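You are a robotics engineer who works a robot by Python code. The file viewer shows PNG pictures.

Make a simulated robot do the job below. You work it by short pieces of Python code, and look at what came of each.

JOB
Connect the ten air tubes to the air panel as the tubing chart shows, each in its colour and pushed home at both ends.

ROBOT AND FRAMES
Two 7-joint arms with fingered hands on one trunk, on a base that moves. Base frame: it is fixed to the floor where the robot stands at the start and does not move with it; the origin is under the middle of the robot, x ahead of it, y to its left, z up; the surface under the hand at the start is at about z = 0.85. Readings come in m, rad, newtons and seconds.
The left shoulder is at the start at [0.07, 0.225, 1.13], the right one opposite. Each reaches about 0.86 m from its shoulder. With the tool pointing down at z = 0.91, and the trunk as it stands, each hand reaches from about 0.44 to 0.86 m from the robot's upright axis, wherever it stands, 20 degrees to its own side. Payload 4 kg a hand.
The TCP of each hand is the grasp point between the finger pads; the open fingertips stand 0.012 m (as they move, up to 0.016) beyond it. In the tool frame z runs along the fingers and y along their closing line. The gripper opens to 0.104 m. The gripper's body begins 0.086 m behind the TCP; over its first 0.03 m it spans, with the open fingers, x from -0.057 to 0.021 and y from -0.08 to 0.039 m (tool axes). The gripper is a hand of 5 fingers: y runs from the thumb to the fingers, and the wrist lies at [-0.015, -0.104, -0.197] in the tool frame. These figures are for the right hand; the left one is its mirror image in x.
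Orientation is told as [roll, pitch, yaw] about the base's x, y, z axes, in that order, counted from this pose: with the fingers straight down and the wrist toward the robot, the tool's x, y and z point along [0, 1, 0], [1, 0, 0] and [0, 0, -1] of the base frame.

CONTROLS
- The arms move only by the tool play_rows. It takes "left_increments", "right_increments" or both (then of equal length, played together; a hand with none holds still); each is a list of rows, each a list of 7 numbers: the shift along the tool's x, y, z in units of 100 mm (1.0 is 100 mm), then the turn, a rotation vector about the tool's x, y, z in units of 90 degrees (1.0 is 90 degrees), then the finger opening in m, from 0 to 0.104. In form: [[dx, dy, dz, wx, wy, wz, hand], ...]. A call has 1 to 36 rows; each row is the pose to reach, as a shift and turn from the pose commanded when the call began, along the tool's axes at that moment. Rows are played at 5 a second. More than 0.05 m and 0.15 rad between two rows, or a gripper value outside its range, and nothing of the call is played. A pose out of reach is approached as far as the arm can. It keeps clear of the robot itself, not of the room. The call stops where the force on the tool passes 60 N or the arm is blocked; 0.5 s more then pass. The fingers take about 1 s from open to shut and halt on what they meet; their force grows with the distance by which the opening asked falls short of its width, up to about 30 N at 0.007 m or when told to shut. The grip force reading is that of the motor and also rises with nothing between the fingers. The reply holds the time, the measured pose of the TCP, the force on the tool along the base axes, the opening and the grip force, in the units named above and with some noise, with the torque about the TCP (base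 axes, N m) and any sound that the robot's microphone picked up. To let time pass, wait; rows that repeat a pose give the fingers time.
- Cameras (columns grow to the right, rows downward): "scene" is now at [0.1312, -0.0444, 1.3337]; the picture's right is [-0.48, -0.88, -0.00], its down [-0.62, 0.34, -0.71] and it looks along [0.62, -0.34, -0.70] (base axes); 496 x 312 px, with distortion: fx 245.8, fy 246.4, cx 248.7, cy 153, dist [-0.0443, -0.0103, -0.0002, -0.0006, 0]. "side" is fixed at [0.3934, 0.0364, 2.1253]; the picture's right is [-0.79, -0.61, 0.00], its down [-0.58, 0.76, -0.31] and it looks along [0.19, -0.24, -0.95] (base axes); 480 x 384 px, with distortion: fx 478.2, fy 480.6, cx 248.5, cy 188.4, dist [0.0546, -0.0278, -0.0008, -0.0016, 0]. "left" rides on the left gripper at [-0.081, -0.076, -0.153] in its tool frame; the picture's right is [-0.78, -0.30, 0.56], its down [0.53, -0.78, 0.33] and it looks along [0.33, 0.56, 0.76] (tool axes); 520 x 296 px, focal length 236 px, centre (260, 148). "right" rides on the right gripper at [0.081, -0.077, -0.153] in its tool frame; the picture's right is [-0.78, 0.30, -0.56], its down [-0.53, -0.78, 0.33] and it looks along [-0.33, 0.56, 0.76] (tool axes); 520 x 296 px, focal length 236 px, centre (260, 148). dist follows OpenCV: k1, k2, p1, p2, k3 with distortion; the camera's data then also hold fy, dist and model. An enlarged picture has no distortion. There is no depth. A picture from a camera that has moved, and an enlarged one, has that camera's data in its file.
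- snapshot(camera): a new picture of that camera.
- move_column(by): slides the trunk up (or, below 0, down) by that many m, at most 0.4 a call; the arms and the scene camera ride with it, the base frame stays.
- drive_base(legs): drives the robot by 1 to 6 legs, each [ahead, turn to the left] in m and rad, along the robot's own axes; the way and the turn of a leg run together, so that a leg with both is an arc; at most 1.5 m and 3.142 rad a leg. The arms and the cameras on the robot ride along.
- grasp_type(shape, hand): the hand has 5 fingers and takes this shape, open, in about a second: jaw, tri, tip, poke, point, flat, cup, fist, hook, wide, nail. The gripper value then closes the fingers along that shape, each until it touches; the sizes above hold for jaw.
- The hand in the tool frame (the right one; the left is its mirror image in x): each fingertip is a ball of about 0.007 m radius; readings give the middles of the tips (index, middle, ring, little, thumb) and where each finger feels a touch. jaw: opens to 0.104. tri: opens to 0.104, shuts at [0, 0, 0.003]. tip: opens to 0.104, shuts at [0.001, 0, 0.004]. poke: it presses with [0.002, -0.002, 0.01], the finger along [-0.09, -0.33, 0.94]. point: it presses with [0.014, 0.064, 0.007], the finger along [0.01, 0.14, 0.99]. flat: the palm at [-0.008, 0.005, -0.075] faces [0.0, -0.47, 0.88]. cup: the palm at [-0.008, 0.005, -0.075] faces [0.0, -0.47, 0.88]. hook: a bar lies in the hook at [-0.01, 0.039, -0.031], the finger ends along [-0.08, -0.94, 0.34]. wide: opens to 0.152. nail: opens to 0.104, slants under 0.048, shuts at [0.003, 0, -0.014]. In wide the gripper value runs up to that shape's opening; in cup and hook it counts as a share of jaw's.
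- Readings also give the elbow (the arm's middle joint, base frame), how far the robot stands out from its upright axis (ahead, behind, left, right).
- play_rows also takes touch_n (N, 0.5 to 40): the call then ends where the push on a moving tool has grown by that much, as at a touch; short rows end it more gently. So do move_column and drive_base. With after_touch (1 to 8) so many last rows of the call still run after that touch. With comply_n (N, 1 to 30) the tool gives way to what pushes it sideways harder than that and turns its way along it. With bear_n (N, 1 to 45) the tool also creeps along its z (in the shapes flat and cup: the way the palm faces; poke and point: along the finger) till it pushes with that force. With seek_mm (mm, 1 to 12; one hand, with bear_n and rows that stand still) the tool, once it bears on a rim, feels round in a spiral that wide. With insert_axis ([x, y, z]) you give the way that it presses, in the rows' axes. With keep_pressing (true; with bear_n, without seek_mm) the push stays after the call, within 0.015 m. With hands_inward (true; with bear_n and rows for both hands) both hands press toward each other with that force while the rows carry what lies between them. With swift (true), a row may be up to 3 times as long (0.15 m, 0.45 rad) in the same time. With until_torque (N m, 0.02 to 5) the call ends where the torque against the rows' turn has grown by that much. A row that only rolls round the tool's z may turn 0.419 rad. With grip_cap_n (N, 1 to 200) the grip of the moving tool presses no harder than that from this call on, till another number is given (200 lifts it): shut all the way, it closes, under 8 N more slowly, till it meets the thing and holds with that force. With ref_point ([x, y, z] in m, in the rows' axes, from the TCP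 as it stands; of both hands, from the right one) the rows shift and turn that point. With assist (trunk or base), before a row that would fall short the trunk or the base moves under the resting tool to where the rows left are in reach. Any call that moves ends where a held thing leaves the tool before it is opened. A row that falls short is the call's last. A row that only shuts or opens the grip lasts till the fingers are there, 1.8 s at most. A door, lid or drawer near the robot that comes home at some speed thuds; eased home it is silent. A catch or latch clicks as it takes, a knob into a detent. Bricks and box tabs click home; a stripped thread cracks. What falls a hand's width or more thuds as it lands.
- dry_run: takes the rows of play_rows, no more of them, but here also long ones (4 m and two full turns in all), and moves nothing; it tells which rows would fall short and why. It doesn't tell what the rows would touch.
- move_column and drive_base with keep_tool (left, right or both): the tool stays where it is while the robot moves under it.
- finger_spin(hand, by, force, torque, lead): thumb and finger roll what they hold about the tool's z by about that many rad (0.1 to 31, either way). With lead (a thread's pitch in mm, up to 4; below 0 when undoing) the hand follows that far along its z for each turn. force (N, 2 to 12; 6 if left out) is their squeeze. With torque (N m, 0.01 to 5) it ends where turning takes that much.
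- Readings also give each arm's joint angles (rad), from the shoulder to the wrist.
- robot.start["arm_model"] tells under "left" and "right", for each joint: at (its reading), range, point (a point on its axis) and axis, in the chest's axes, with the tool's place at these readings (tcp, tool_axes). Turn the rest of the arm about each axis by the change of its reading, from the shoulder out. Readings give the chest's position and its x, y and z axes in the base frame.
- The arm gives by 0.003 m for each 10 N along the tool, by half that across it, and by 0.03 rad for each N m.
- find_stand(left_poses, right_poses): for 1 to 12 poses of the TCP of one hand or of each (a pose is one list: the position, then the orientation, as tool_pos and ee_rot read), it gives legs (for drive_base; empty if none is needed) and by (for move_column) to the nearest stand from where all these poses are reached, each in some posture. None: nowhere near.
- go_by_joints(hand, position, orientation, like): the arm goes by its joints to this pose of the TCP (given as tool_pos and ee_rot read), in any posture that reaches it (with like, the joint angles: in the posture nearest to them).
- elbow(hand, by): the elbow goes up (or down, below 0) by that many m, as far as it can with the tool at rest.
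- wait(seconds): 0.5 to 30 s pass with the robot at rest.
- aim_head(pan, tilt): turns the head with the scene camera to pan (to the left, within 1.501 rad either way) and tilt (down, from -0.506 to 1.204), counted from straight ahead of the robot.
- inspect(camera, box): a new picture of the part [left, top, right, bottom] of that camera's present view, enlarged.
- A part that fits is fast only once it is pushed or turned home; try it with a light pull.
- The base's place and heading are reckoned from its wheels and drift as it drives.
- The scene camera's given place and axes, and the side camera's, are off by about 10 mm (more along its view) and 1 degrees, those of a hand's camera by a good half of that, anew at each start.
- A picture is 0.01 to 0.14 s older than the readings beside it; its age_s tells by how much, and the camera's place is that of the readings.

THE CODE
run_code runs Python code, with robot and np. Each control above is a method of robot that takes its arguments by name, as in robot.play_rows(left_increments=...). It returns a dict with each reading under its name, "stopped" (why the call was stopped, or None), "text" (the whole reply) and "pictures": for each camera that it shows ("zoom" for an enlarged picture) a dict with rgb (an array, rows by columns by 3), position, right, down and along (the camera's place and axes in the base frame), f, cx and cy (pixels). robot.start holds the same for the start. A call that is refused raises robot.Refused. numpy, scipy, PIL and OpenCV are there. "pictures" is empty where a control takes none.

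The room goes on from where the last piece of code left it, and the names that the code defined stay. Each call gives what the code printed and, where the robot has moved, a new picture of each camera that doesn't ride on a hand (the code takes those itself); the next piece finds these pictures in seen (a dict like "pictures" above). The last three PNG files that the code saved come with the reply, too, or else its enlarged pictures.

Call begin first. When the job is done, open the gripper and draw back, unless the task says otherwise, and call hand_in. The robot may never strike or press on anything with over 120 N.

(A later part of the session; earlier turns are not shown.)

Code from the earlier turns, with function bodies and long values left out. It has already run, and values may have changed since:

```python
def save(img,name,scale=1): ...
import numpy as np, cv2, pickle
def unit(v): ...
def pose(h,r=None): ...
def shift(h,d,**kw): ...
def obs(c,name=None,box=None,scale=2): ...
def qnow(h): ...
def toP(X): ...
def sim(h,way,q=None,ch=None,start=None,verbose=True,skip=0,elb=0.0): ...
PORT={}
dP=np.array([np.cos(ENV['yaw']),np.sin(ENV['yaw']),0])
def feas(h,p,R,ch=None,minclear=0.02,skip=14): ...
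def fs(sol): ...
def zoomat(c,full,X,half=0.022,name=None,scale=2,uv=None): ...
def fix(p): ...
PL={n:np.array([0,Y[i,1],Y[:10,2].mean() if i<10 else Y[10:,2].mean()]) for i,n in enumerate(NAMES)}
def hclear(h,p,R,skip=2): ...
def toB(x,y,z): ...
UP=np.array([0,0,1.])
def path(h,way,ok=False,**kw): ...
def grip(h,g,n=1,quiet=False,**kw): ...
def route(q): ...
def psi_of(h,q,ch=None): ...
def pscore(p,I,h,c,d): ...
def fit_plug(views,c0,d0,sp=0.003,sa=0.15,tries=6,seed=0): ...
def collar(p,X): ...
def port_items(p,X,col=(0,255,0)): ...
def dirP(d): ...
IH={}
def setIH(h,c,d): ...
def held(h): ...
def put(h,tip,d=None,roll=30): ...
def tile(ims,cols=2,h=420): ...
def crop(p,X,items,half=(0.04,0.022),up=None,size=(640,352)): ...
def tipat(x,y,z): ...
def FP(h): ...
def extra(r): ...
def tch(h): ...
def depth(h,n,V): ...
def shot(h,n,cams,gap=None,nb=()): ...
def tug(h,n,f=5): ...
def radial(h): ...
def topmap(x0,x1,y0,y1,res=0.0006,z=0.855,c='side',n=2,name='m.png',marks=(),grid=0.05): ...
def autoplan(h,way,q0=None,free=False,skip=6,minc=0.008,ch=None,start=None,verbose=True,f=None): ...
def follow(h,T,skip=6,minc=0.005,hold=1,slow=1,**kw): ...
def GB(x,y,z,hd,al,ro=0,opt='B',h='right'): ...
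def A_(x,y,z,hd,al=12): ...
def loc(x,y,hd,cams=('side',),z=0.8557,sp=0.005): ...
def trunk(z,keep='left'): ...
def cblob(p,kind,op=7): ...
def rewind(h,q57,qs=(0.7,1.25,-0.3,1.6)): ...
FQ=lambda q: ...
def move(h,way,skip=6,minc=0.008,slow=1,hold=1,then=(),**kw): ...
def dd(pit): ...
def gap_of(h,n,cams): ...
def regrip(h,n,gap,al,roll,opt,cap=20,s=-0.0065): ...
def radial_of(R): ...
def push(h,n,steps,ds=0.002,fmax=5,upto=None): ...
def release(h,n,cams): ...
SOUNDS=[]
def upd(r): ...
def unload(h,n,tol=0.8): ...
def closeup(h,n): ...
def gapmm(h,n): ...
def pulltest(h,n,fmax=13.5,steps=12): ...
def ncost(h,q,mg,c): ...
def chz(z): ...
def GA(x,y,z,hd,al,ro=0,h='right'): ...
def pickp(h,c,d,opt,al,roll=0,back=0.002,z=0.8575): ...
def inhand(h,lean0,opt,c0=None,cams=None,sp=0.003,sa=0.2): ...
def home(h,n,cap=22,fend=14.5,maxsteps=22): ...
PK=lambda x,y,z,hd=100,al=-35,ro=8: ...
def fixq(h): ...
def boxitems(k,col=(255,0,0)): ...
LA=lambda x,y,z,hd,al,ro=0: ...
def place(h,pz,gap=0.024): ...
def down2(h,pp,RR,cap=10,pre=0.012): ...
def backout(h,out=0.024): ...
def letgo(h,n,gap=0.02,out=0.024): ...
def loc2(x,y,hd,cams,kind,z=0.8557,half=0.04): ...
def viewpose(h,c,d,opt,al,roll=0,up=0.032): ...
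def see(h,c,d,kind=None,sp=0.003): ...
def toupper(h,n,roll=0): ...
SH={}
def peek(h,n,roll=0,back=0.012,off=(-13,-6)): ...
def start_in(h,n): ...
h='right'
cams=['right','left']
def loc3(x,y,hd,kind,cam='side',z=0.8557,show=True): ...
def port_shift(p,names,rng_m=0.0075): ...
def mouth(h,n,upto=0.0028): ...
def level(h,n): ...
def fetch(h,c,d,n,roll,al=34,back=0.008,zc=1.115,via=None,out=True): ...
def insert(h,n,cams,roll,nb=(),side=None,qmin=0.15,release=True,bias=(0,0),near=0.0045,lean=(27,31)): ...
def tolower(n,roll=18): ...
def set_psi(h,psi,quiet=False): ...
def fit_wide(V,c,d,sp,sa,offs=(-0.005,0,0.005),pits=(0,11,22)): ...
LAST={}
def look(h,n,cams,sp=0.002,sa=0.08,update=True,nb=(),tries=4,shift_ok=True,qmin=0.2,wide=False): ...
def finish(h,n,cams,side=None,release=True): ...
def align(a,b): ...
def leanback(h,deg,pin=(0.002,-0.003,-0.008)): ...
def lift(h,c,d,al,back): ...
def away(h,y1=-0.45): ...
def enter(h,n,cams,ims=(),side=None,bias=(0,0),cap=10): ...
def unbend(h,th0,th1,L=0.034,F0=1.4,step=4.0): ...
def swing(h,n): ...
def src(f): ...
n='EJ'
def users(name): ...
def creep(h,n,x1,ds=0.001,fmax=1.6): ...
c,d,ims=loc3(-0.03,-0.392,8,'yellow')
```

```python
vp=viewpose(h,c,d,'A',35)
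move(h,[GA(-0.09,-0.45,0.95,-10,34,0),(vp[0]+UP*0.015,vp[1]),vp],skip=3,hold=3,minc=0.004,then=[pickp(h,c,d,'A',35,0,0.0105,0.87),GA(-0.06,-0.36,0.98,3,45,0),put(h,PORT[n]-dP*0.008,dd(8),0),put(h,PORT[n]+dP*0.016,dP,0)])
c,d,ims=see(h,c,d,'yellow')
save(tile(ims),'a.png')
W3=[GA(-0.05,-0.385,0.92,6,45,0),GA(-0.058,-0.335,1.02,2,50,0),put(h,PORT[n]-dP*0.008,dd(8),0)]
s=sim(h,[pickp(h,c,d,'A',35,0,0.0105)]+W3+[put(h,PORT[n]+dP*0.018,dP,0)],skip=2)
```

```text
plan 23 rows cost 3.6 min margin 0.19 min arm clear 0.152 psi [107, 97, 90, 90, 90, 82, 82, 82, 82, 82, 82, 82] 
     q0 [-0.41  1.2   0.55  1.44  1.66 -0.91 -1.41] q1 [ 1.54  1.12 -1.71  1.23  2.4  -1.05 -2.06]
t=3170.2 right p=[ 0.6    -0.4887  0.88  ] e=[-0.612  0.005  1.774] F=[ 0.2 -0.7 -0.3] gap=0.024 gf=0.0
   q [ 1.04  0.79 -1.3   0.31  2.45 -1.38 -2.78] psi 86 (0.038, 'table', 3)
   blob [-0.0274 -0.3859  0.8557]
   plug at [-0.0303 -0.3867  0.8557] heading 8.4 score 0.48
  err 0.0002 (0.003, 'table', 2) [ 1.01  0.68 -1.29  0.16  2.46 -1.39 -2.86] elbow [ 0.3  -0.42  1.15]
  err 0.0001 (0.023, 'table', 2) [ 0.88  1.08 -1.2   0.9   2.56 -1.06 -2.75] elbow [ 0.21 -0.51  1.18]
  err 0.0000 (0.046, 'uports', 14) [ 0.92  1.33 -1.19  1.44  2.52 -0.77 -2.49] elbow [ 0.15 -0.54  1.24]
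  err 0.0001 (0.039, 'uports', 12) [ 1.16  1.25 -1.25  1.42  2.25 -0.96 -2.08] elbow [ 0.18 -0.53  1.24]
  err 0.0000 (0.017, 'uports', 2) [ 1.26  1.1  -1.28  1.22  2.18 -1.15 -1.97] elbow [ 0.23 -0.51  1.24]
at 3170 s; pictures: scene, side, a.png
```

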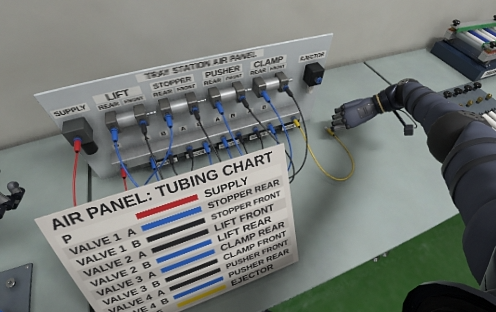

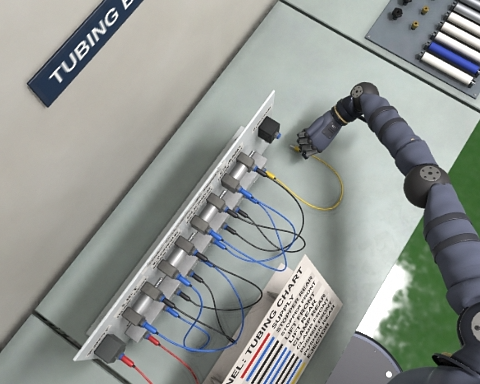

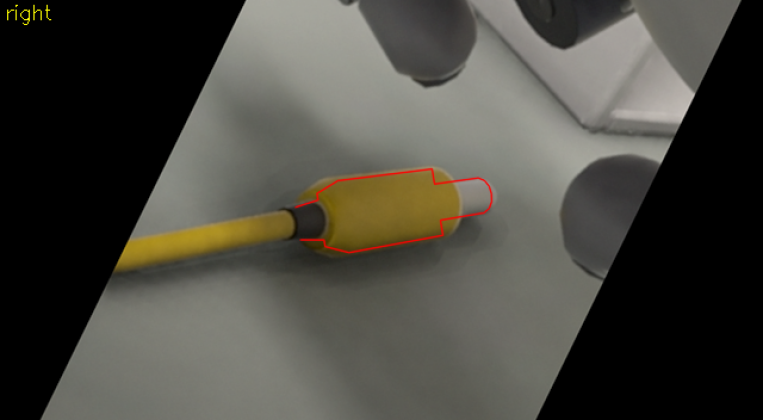

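```python
s=sim('left',[pose('left')],ch=chz(1.235),skip=2)
if s[-1][1][0]>0.025:
    trunk(1.235,'both')
    print(qnow(h).round(2),psi_of(h,qnow(h)) if False else '')
    c,d,ims=see(h,c,d,'yellow')
    s=sim(h,[pickp(h,c,d,'A',35,0,0.0105)]+W3+[put(h,PORT[n]+dP*0.018,dP,0)],skip=2)
```

```text
err 0.0001 (0.025, 'chart', 12) [ 0.27  1.39 -0.06  1.98  2.42 -1.33  2.12] elbow [0.11 0.55 1.18]
at 3170 s; pictures: none, as the robot has not moved
```

```python
trunk(1.235,'both')
print(qnow(h).round(2))
c,d,ims=see(h,c,d,'yellow')
s=sim(h,[pickp(h,c,d,'A',35,0,0.0105)]+W3+[put(h,PORT[n]+dP*0.018,dP,0)],skip=2)
save(tile(ims),'a.png')
```

```text
trunk 1.2367 None (0.037, 'chart', 10) (0.055, 'table', 10)
[ 1.04  0.95 -1.2   0.62  2.34 -1.33 -2.6 ]
   blob [-0.0271 -0.3857  0.8557]
   plug at [-0.0302 -0.3866  0.8557] heading 8.4 score 0.48
  err 0.0000 (0.002, 'table', 2) [ 0.99  0.91 -1.2   0.61  2.36 -1.28 -2.64] elbow [ 0.26 -0.47  1.12]
  err 0.0001 (0.023, 'table', 2) [ 0.9   1.15 -1.11  1.03  2.46 -1.08 -2.61] elbow [ 0.19 -0.52  1.15]
  err 0.0000 (0.046, 'uports', 14) [ 0.95  1.37 -1.09  1.49  2.42 -0.83 -2.33] elbow [ 0.14 -0.54  1.2 ]
  err 0.0001 (0.039, 'uports', 12) [ 1.17  1.26 -1.12  1.44  2.17 -1.07 -1.96] elbow [ 0.18 -0.53  1.2 ]
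  err 0.0000 (0.017, 'uports', 2) [ 1.29  1.1  -1.15  1.23  2.1  -1.26 -1.86] elbow [ 0.23 -0.51  1.2 ]
at 3172 s; pictures: scene, side, a.png
```

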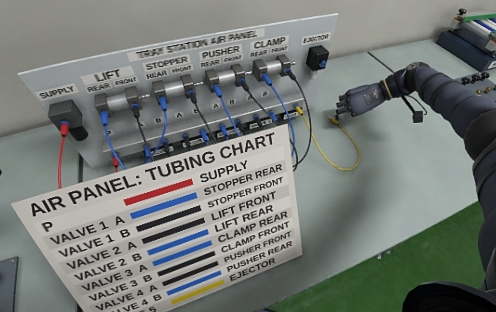

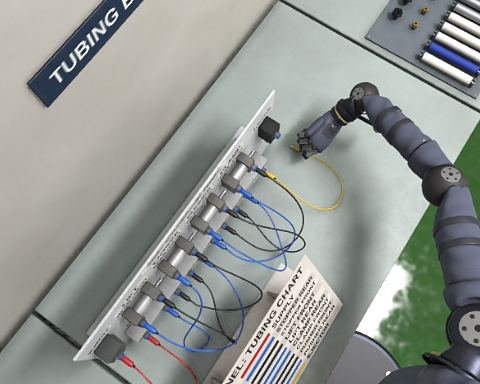

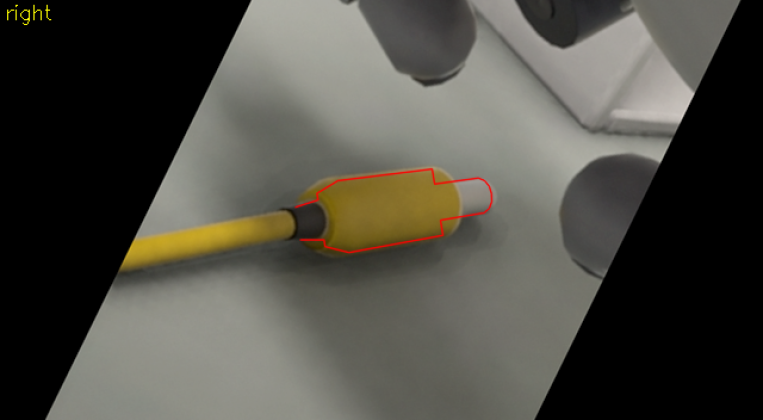

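```python
i1=lift(h,c,d,35,0.0105)
save(tile(i1),'a.png')
```

```text
t=3175.7 right p=[ 0.5976 -0.4656  0.8483] e=[-0.611  0.005  1.79 ] F=[ 0.3 -0.1  0.4] gap=0.0244 gf=0.0
   right_touch: [[0.006, 0.0154, -0.0066], -, -, -, -]
   stopped in row 9 (right hand): the force on the tool changed by as much as was asked; the commanded pose now lies on the row's line, as far along as the tool got
   off the wanted place mm (panel) [-1.6  1.   0.3]
t=3180.9 right p=[ 0.5985 -0.4674  0.8587] e=[-0.611  0.005  1.79 ] F=[-0.1 -0.1 -0.5] gap=0.0063 gf=4.2
   right_touch: [[0.0023, 0.0039, -0.0119], -, -, -, [0.0016, -0.0081, -0.0116]]
at 3181 s; pictures: scene, side, a.png
```

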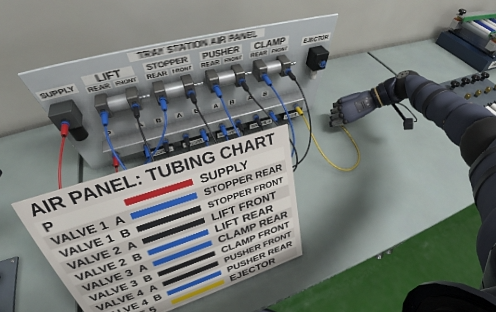

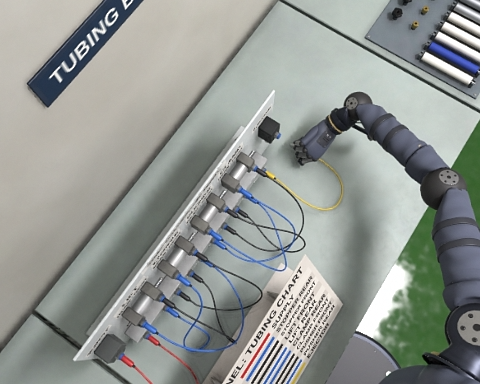

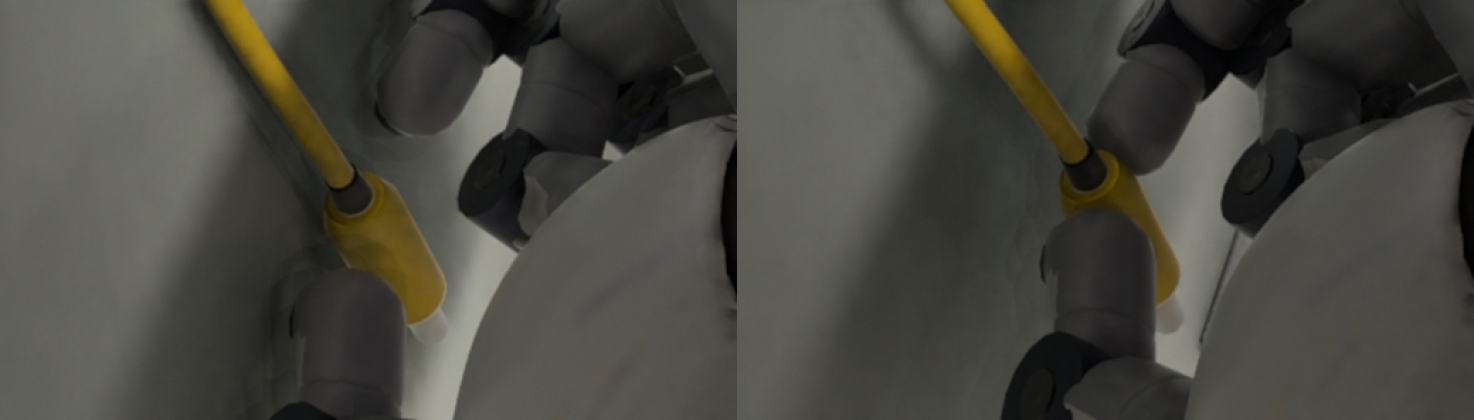

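```python
IH[h]=(np.array([-0.0048,-0.0018,-0.0072]),unit(np.array([-0.855,-0.06,0.515])))
W3=[GA(-0.05,-0.385,0.92,6,45,0),GA(-0.06,-0.335,1.02,2,50,0),put(h,PORT[n]-dP*0.008,dd(8),0)]
r=path(h,W3,step=0.024,rstep=0.09,hold=2)
SH.clear(); ims,tip,V=look(h,n,cams,sp=0.002,sa=0.07,qmin=0.12)
lean=np.degrees(np.arcsin(IH[h][1][2])); okk=LAST['score']>0.55 and lean>24
if okk and np.hypot(tip[1],tip[2])>0.0028:
    cc,dv=held(h); shift(h,PORT[n]-dP*0.005-(cc+dv*0.029),step=0.004,hold=2)
    ims,tip,V=look(h,n,cams,sp=0.0015,sa=0.06,qmin=0.12)
    lean=np.degrees(np.arcsin(IH[h][1][2])); okk=LAST['score']>0.55 and lean>24 and np.hypot(tip[1],tip[2])<0.0028
if okk:
    cc,dv=held(h); pa,Ra=pose(h); e0=PORT[n]-(cc+dv*0.029)
    r=path(h,[(pa+e0-dP*0.003,Ra),(pa+e0+dP*0.006,Ra)],step=0.004,hold=2,touch_n=2.2)
    cc,dv=held(h); print('tip mm',((toP(cc+dv*0.029)[0]-PL[n])*1000).round(1),FP(h).round(1))
    ims=ims+shot(h,n,cams)
save(tile(ims),'a.png')
```

```text
t=3184.0 right p=[ 0.5865 -0.388   1.0499] e=[-0.678  0.002  1.69 ] F=[-0.5 -0.3 -0.5] gap=0.0063 gf=4.5
   right_touch: [[0.002, 0.0043, -0.0121], -, -, -, [0.0017, -0.0074, -0.0122]]
    right shift [-0.8 -3. ] q 0.23  left shift [-3.1 -2.7] q 0.41 
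   tip-port mm [-7.1 -2.6 -1. ] yaw,pitch [-1.9  6.7] score [0.637, 0.635]
   in hand [-0.0055 -0.004  -0.0051] [-0.844  -0.0834  0.5298] lean 32.0
t=3184.7 right p=[ 0.5898 -0.3848  1.0501] e=[-0.677  0.003  1.693] F=[-0.1  0.3 -0.6] gap=0.0063 gf=4.8
   right_touch: [[0.0022, 0.0042, -0.0119], -, -, -, [0.0024, -0.0062, -0.0126]]
    right shift [-0.  -2.9] q 0.19  left shift [-3.2 -2.5] q 0.40 
   tip-port mm [-4.3  0.8  0.3] yaw,pitch [-1.4  5.7] score [0.642, 0.642]
   in hand [-0.0059 -0.0037 -0.0068] [-0.8357 -0.0779  0.5436] lean 32.9
t=3186.4 right p=[ 0.5994 -0.3859  1.0502] e=[-0.677  0.003  1.691] F=[-1.2 -0.3 -0.6] gap=0.0066 gf=6.0
   right_touch: [[0.0008, 0.0025, -0.0114], -, -, -, [0.0039, -0.0079, -0.0116]]
   stopped in row 6 (right hand): the force on the tool changed by as much as was asked; the commanded pose now lies on the row's line, as far along as the tool got
tip mm [ 5.2 -1.   0.4] [-2.  -0.5 -0.8]
at 3186 s; pictures: scene, side, a.png
```

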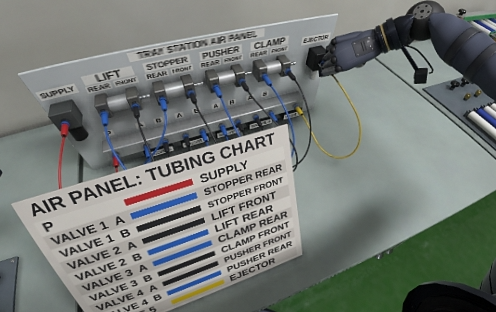

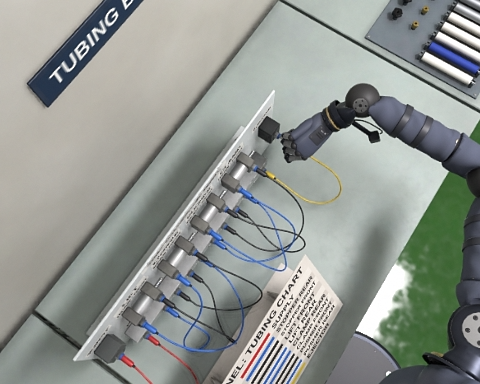

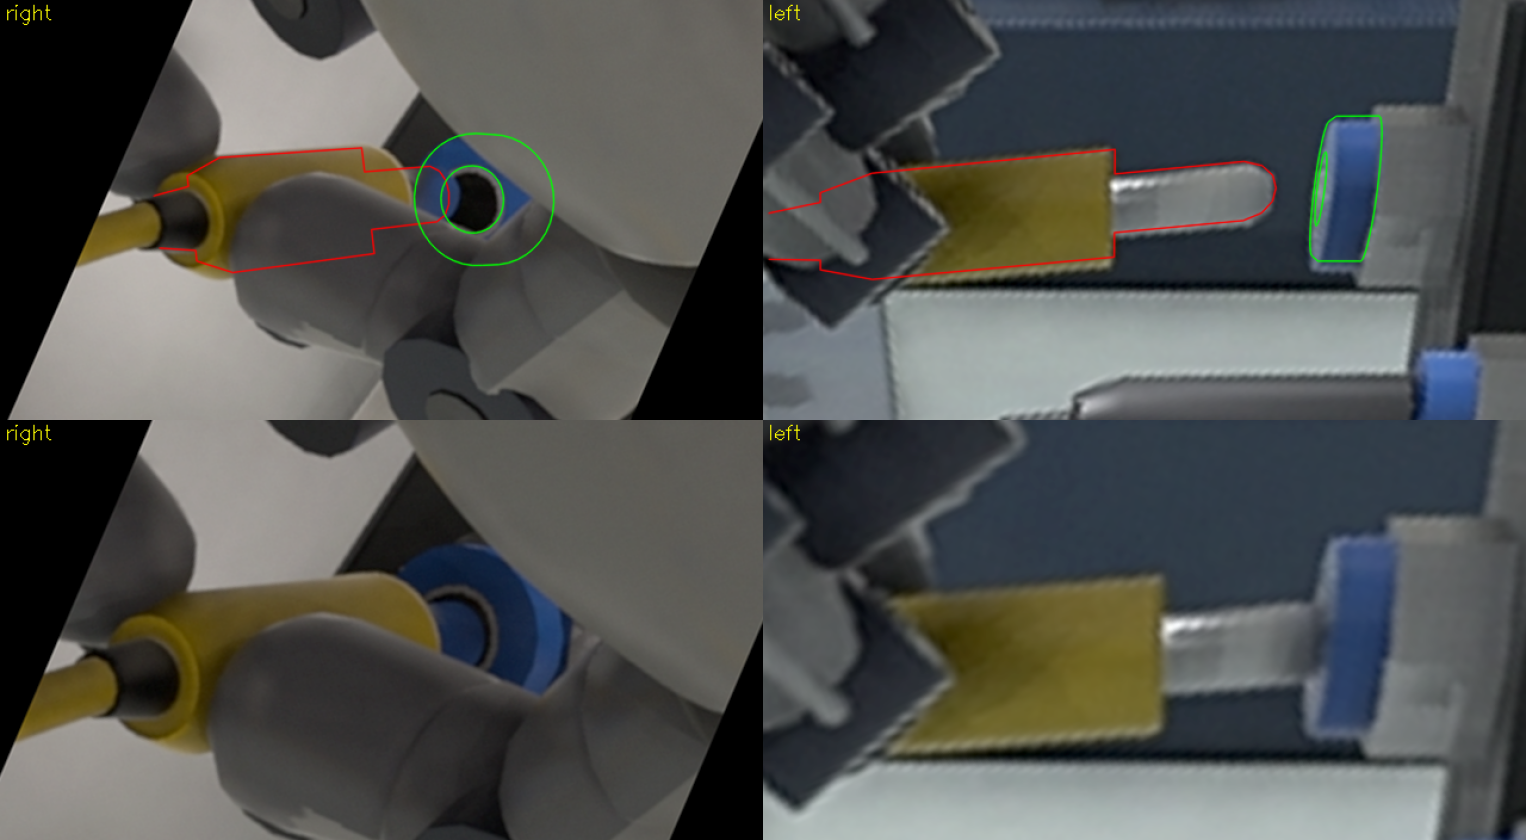

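```python
cc,dv=held(h); setIH(h,PORT[n]+dP*0.0042-dv*0.029,dv)
swing(h,n)
s=push(h,n,5,0.002,fmax=5.0,upto=0.009)
save(tile(shot(h,n,cams)),'a.png')
```

```text
in hand [-0.0049 -0.0027 -0.0071] [-0.8357 -0.0779  0.5436] lean 32.9
(0.019, 'uports', 2)
[-1.8 -0.2  0. ]
   push (mm:N) 4.8:3.0 | 9.3:3.3  F [-3.3 -0.1  0.2] gf 10.0 gap 0.0066
at 3190 s; pictures: scene, side, a.png
```

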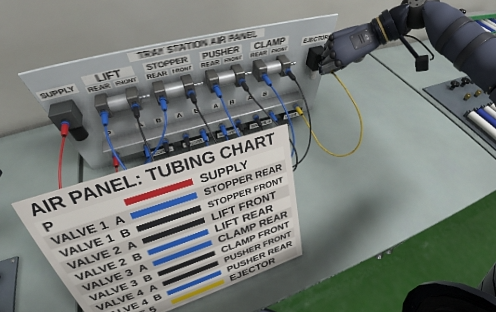

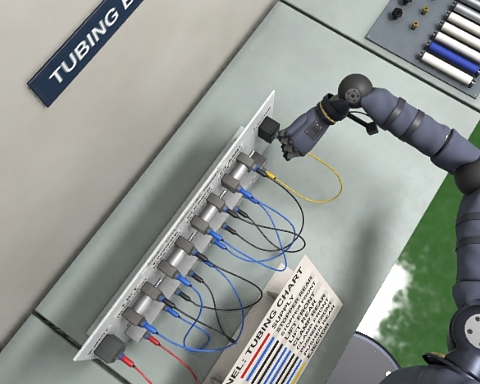

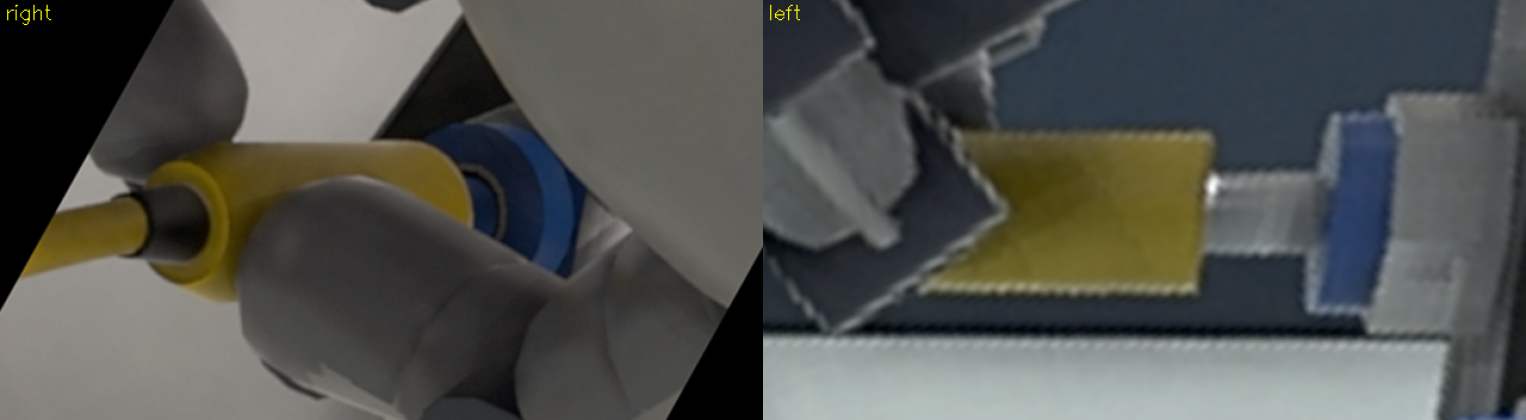

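```python
s=push(h,n,3,0.0015,fmax=5.0,upto=0.013)
g_,_=gap_of(h,n,cams); print('gap',g_)
save(tile(shot(h,n,cams)),'a.png')
```

```text
push (mm:N) 9.3:3.9 | 9.6:4.9 | 11.9:4.6  F [-4.6  0.   0.3] gf 10.1 gap 0.0068
gap 0.00625
at 3192 s; pictures: scene, side, a.png
```

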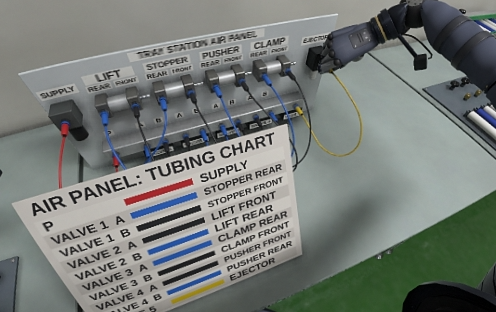

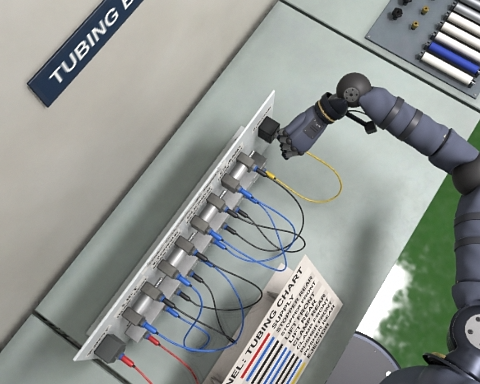

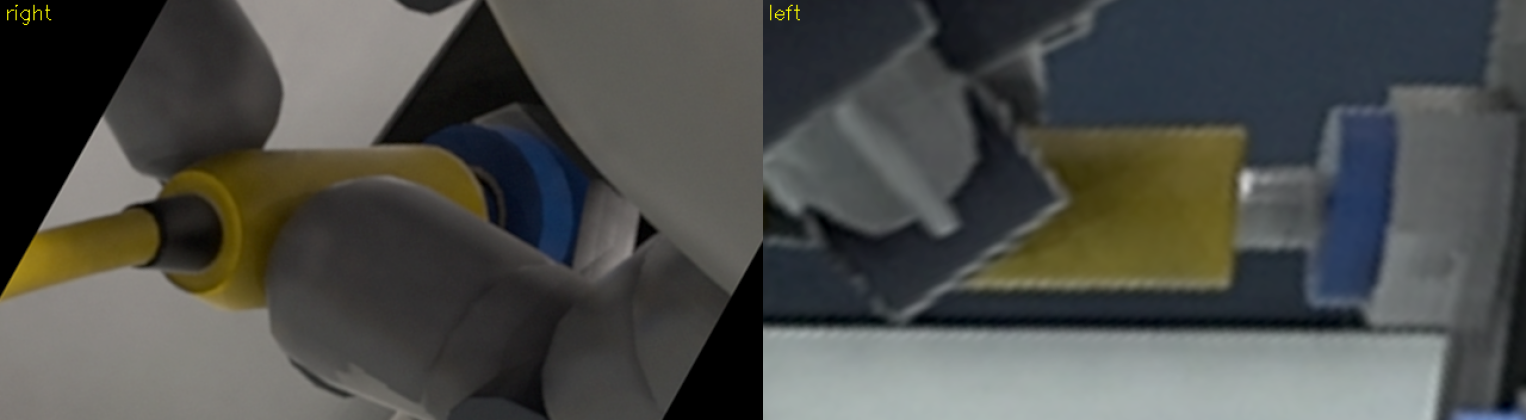

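```python
shift(h,-dP*0.001,step=0.002,hold=2,quiet=True)
grip(h,0.019,n=3,quiet=True)
shift(h,-UP*0.0025-dP*0.002,step=0.002,hold=3,quiet=True)
r=grip(h,0.0,n=4,grip_cap_n=7)
setIH(h,PORT[n]+dP*(0.009-0.029),dP)
save(tile(shot(h,n,cams)),'a.png')
```

```text
t=3197.6 right p=[ 0.6047 -0.3862  1.0513] e=[-0.576 -0.004  1.718] F=[1.5 0.8 0. ] gap=0.0069 gf=7.0
   right_touch: [[0.0025, 0.0042, -0.0107], -, -, -, [0.0022, -0.007, -0.0131]]
   in hand [-0.0046 -0.0026 -0.0095] [-0.8362 -0.0788  0.5427] lean 32.9
at 3198 s; pictures: scene, side, a.png
```

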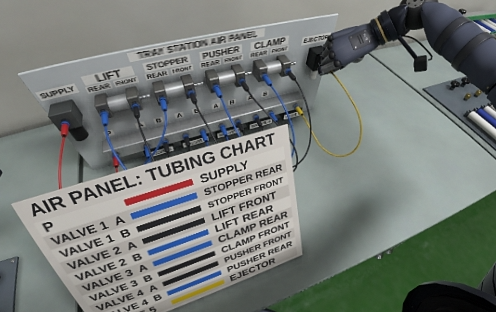

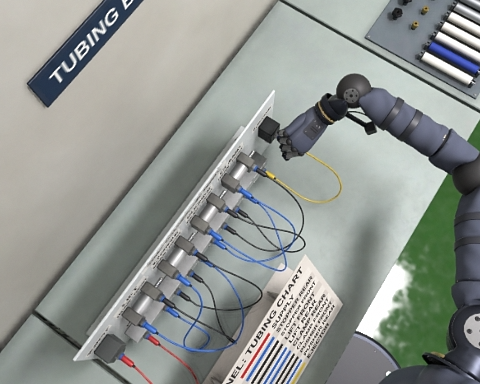

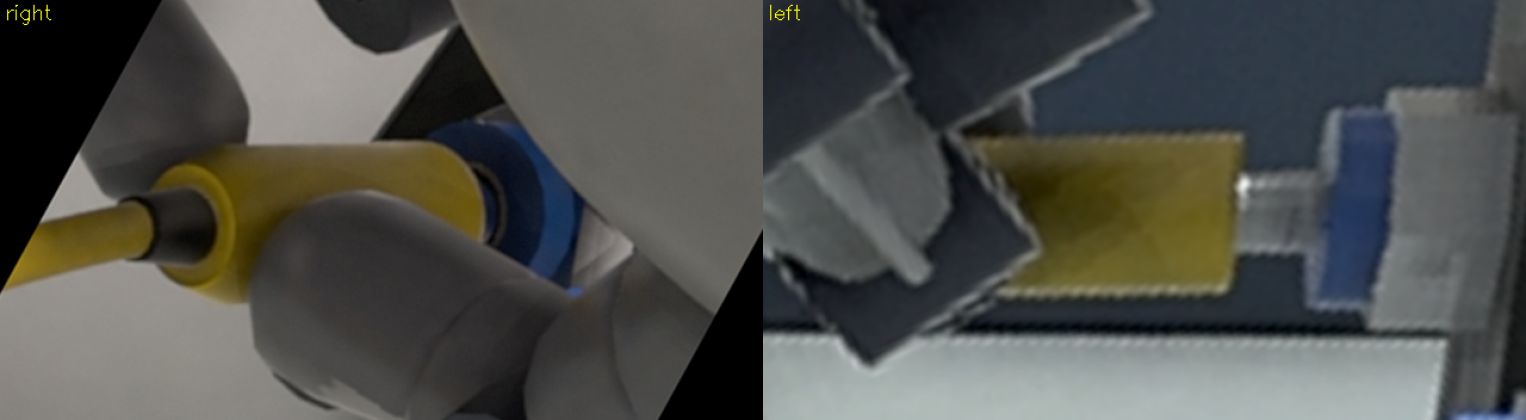

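```python
finish(h,n,cams)
print(SOUNDS[-3:])
```

```text
** 3204.6 heard: snap
   home (mm:N) 8.7:4.5 | 10.3:7.4 | 10.7:8.4 | 13.9:7.8 | 14.1:10.6 | 16.5:9.7* | 17.1:8.6* | 17.6:12.3* | 18.1:15.6*  F [-15.6   1.3  -0. ] gf 22.4 gap 0.0052
   unloaded [-0.4  0.   1.4]
t=3214.4 right p=[ 0.5965 -0.388   1.0761] e=[-0.575 -0.003  1.718] F=[ 0.   0.5 -0.2] gap=0.0206 gf=0.1
   q [ 1.234  1.157 -1.044  1.319  2.089 -1.278 -1.85 ] psi 104 (0.029, 'plugEJ', 2)
   SNAP ['1A', '1B', '2A', '2B', '3A', '3B', '4A', '4B', '5', 'CF', 'CR', 'EJ', 'LF', 'LR', 'P', 'PF', 'PR', 'SF', 'SR', 'SUP']
[(3029.9, 'heard: snap'), (3151.5, 'heard: thud'), (3204.6, 'heard: snap')]
at 3214 s; pictures: scene, side, a.png
```

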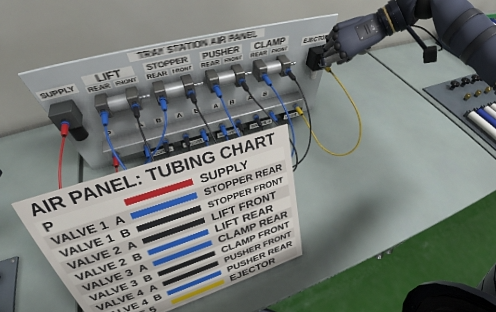

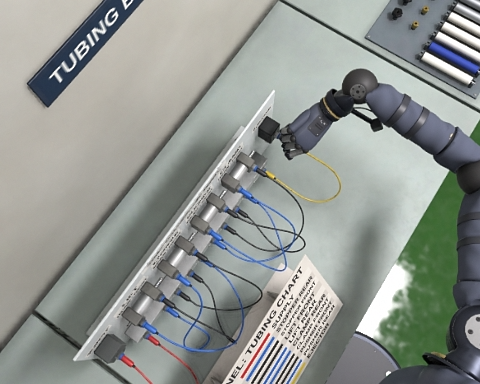

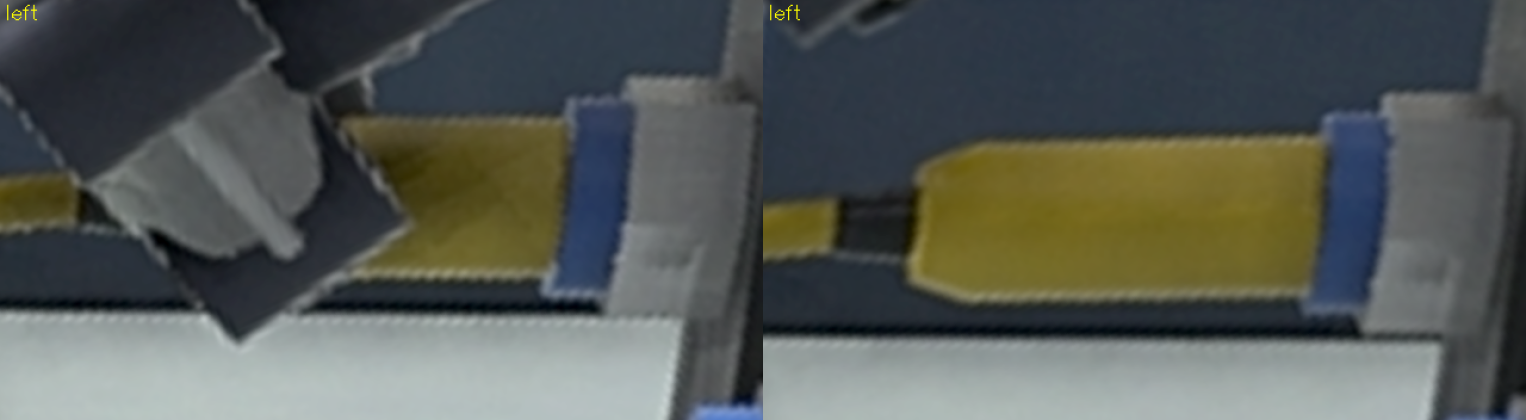

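```python
move(h,[GA(-0.06,-0.33,1.125,0,30,0),GA(-0.10,-0.45,1.13,-15,30,0),GA(-0.18,-0.58,1.10,-50,32,0)],skip=2,minc=0.002)
print(sorted(PL,key=lambda k:(round(PL[k][2],1),-PL[k][1])))
for k in PL: print(k,PL[k])
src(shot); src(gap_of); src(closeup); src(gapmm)
```

```text
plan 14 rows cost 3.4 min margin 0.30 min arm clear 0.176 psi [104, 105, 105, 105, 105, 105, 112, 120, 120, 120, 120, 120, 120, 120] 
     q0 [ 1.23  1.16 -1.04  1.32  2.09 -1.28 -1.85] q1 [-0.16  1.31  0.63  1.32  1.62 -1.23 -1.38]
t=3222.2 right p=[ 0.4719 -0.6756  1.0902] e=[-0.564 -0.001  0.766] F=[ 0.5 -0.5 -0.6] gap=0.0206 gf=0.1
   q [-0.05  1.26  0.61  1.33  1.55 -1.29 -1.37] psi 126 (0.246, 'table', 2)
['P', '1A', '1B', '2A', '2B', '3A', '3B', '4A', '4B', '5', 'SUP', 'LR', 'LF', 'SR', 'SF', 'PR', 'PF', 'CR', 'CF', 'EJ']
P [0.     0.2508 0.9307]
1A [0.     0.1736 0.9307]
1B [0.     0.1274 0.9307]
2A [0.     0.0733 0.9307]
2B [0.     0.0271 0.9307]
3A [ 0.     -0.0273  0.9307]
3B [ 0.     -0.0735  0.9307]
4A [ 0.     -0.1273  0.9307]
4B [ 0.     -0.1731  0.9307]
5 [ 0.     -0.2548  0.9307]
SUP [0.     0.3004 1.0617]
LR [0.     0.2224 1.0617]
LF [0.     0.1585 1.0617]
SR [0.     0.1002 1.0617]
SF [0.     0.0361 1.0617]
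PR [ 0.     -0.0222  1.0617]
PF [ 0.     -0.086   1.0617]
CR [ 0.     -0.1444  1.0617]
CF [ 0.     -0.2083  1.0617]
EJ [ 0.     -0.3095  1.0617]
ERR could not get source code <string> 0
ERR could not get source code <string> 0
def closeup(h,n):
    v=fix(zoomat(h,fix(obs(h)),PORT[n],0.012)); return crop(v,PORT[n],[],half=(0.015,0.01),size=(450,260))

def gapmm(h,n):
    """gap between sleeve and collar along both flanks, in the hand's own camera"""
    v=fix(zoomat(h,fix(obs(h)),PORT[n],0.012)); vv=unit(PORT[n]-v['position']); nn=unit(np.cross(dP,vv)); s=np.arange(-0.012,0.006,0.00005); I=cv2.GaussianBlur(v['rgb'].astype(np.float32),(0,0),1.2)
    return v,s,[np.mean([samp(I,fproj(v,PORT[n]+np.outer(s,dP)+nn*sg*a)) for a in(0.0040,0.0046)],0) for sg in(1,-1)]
at 3222 s; pictures: scene, side
```

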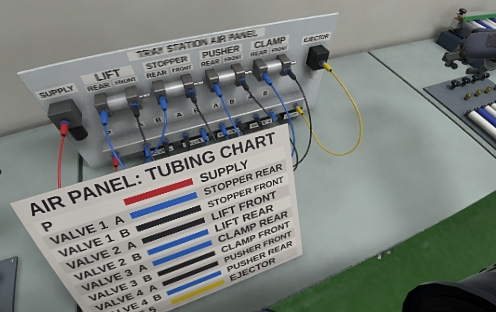

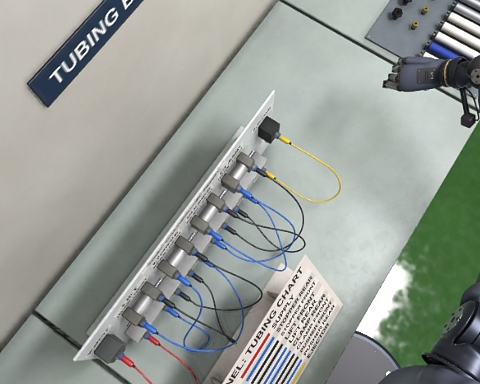

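```python
LOW=['P','1A','1B','2A','2B','3A','3B','4A','4B','5']; UPP=['SUP','LR','LF','SR','SF','PR','PF','CR','CF','EJ']
def sheet(camn,names,fn,half=(0.026,0.012),zh=0.03,cols=3):
    full=fix(obs(camn)); out=[]
    for k in names:
        X=PORT[k]-dP*0.012
        try:
            v=fix(zoomat(camn,full,X,zh)); im=crop(v,X,[],half=half,size=(500,230))
        except Exception as e:
            im=np.zeros((230,500,3),np.uint8)
        im=np.ascontiguousarray(im); cv2.putText(im,k,(400,28),cv2.FONT_HERSHEY_SIMPLEX,0.9,(255,0,255),2); out.append(im)
    save(tile(out,cols,230),fn)
sheet('side',UPP,'u.png'); sheet('side',LOW,'l.png')
```

```text
at 3222 s; pictures: u.png, l.png
```

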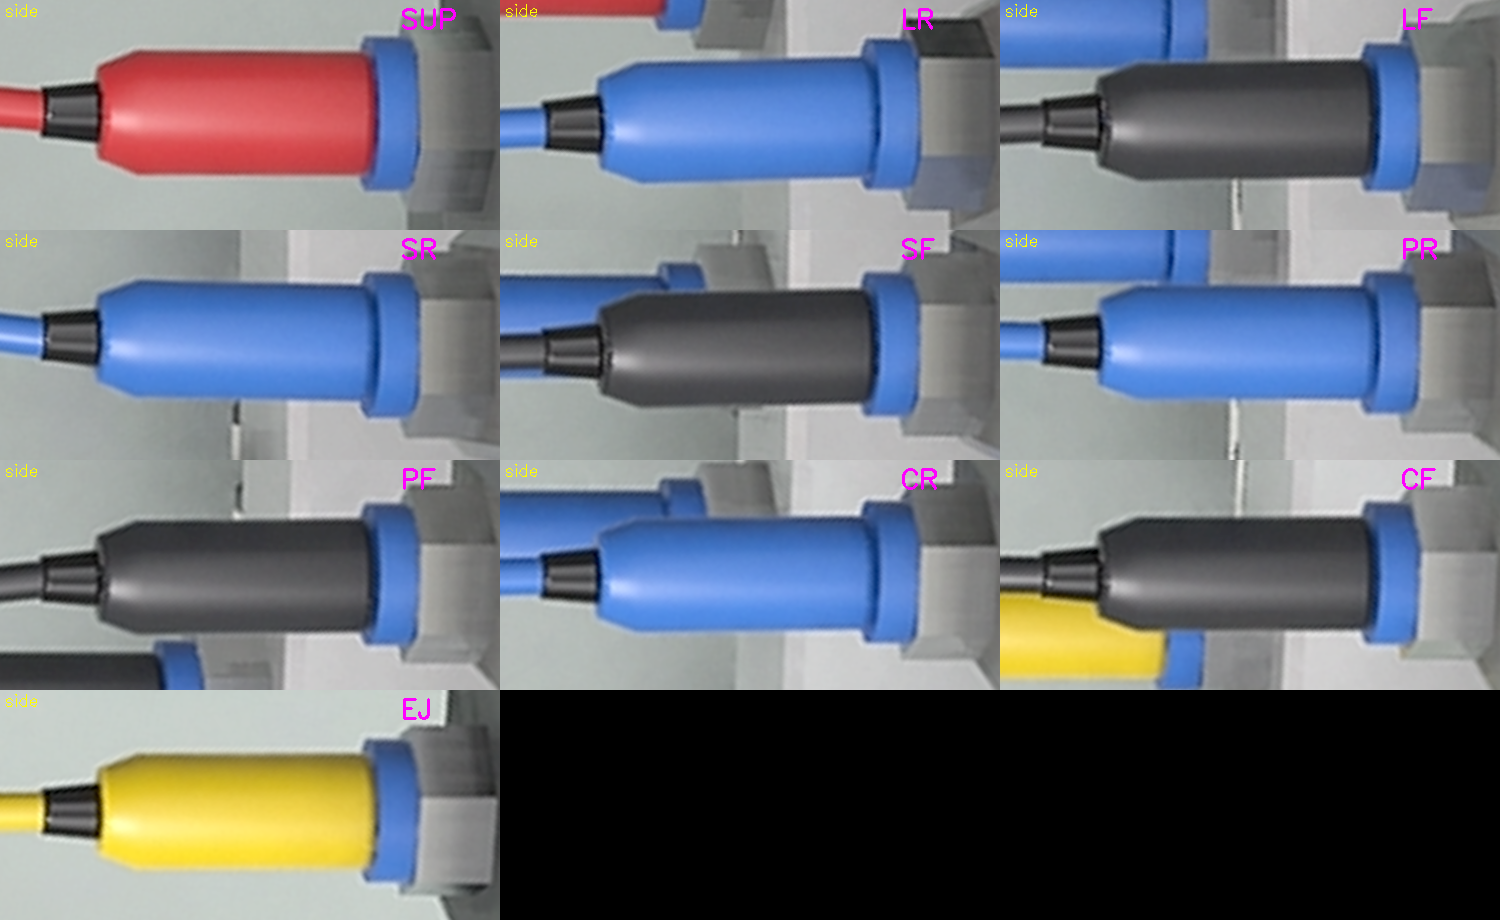

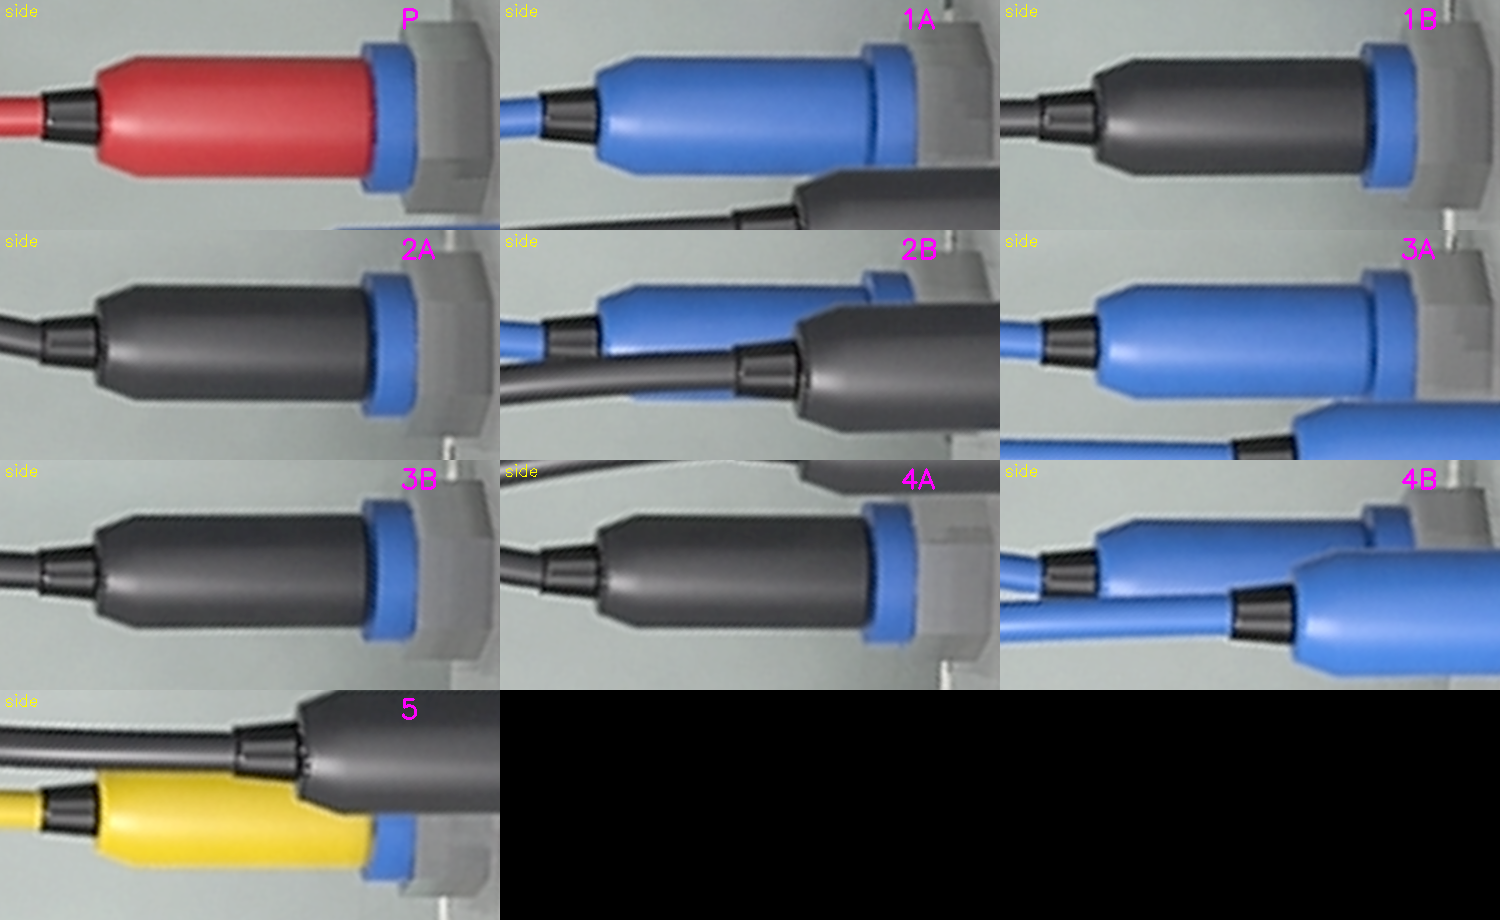

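```python
topmap(-0.24,0.08,-0.40,0.38,res=0.0005,z=1.0,name='m.png',grid=1.0)
r=robot.inspect(camera='scene',box=[0,60,380,312]); save(r['pictures']['zoom']['rgb'],'s.png',2)
r=robot.inspect(camera='scene',box=[20,20,200,140]); a_=r['pictures']['zoom']['rgb']
r=robot.inspect(camera='scene',box=[180,10,370,150]); b_=r['pictures']['zoom']['rgb']
save(tile([a_,b_],2,520),'t.png')
```

```text
at 3222 s; pictures: m.png, s.png, t.png
```

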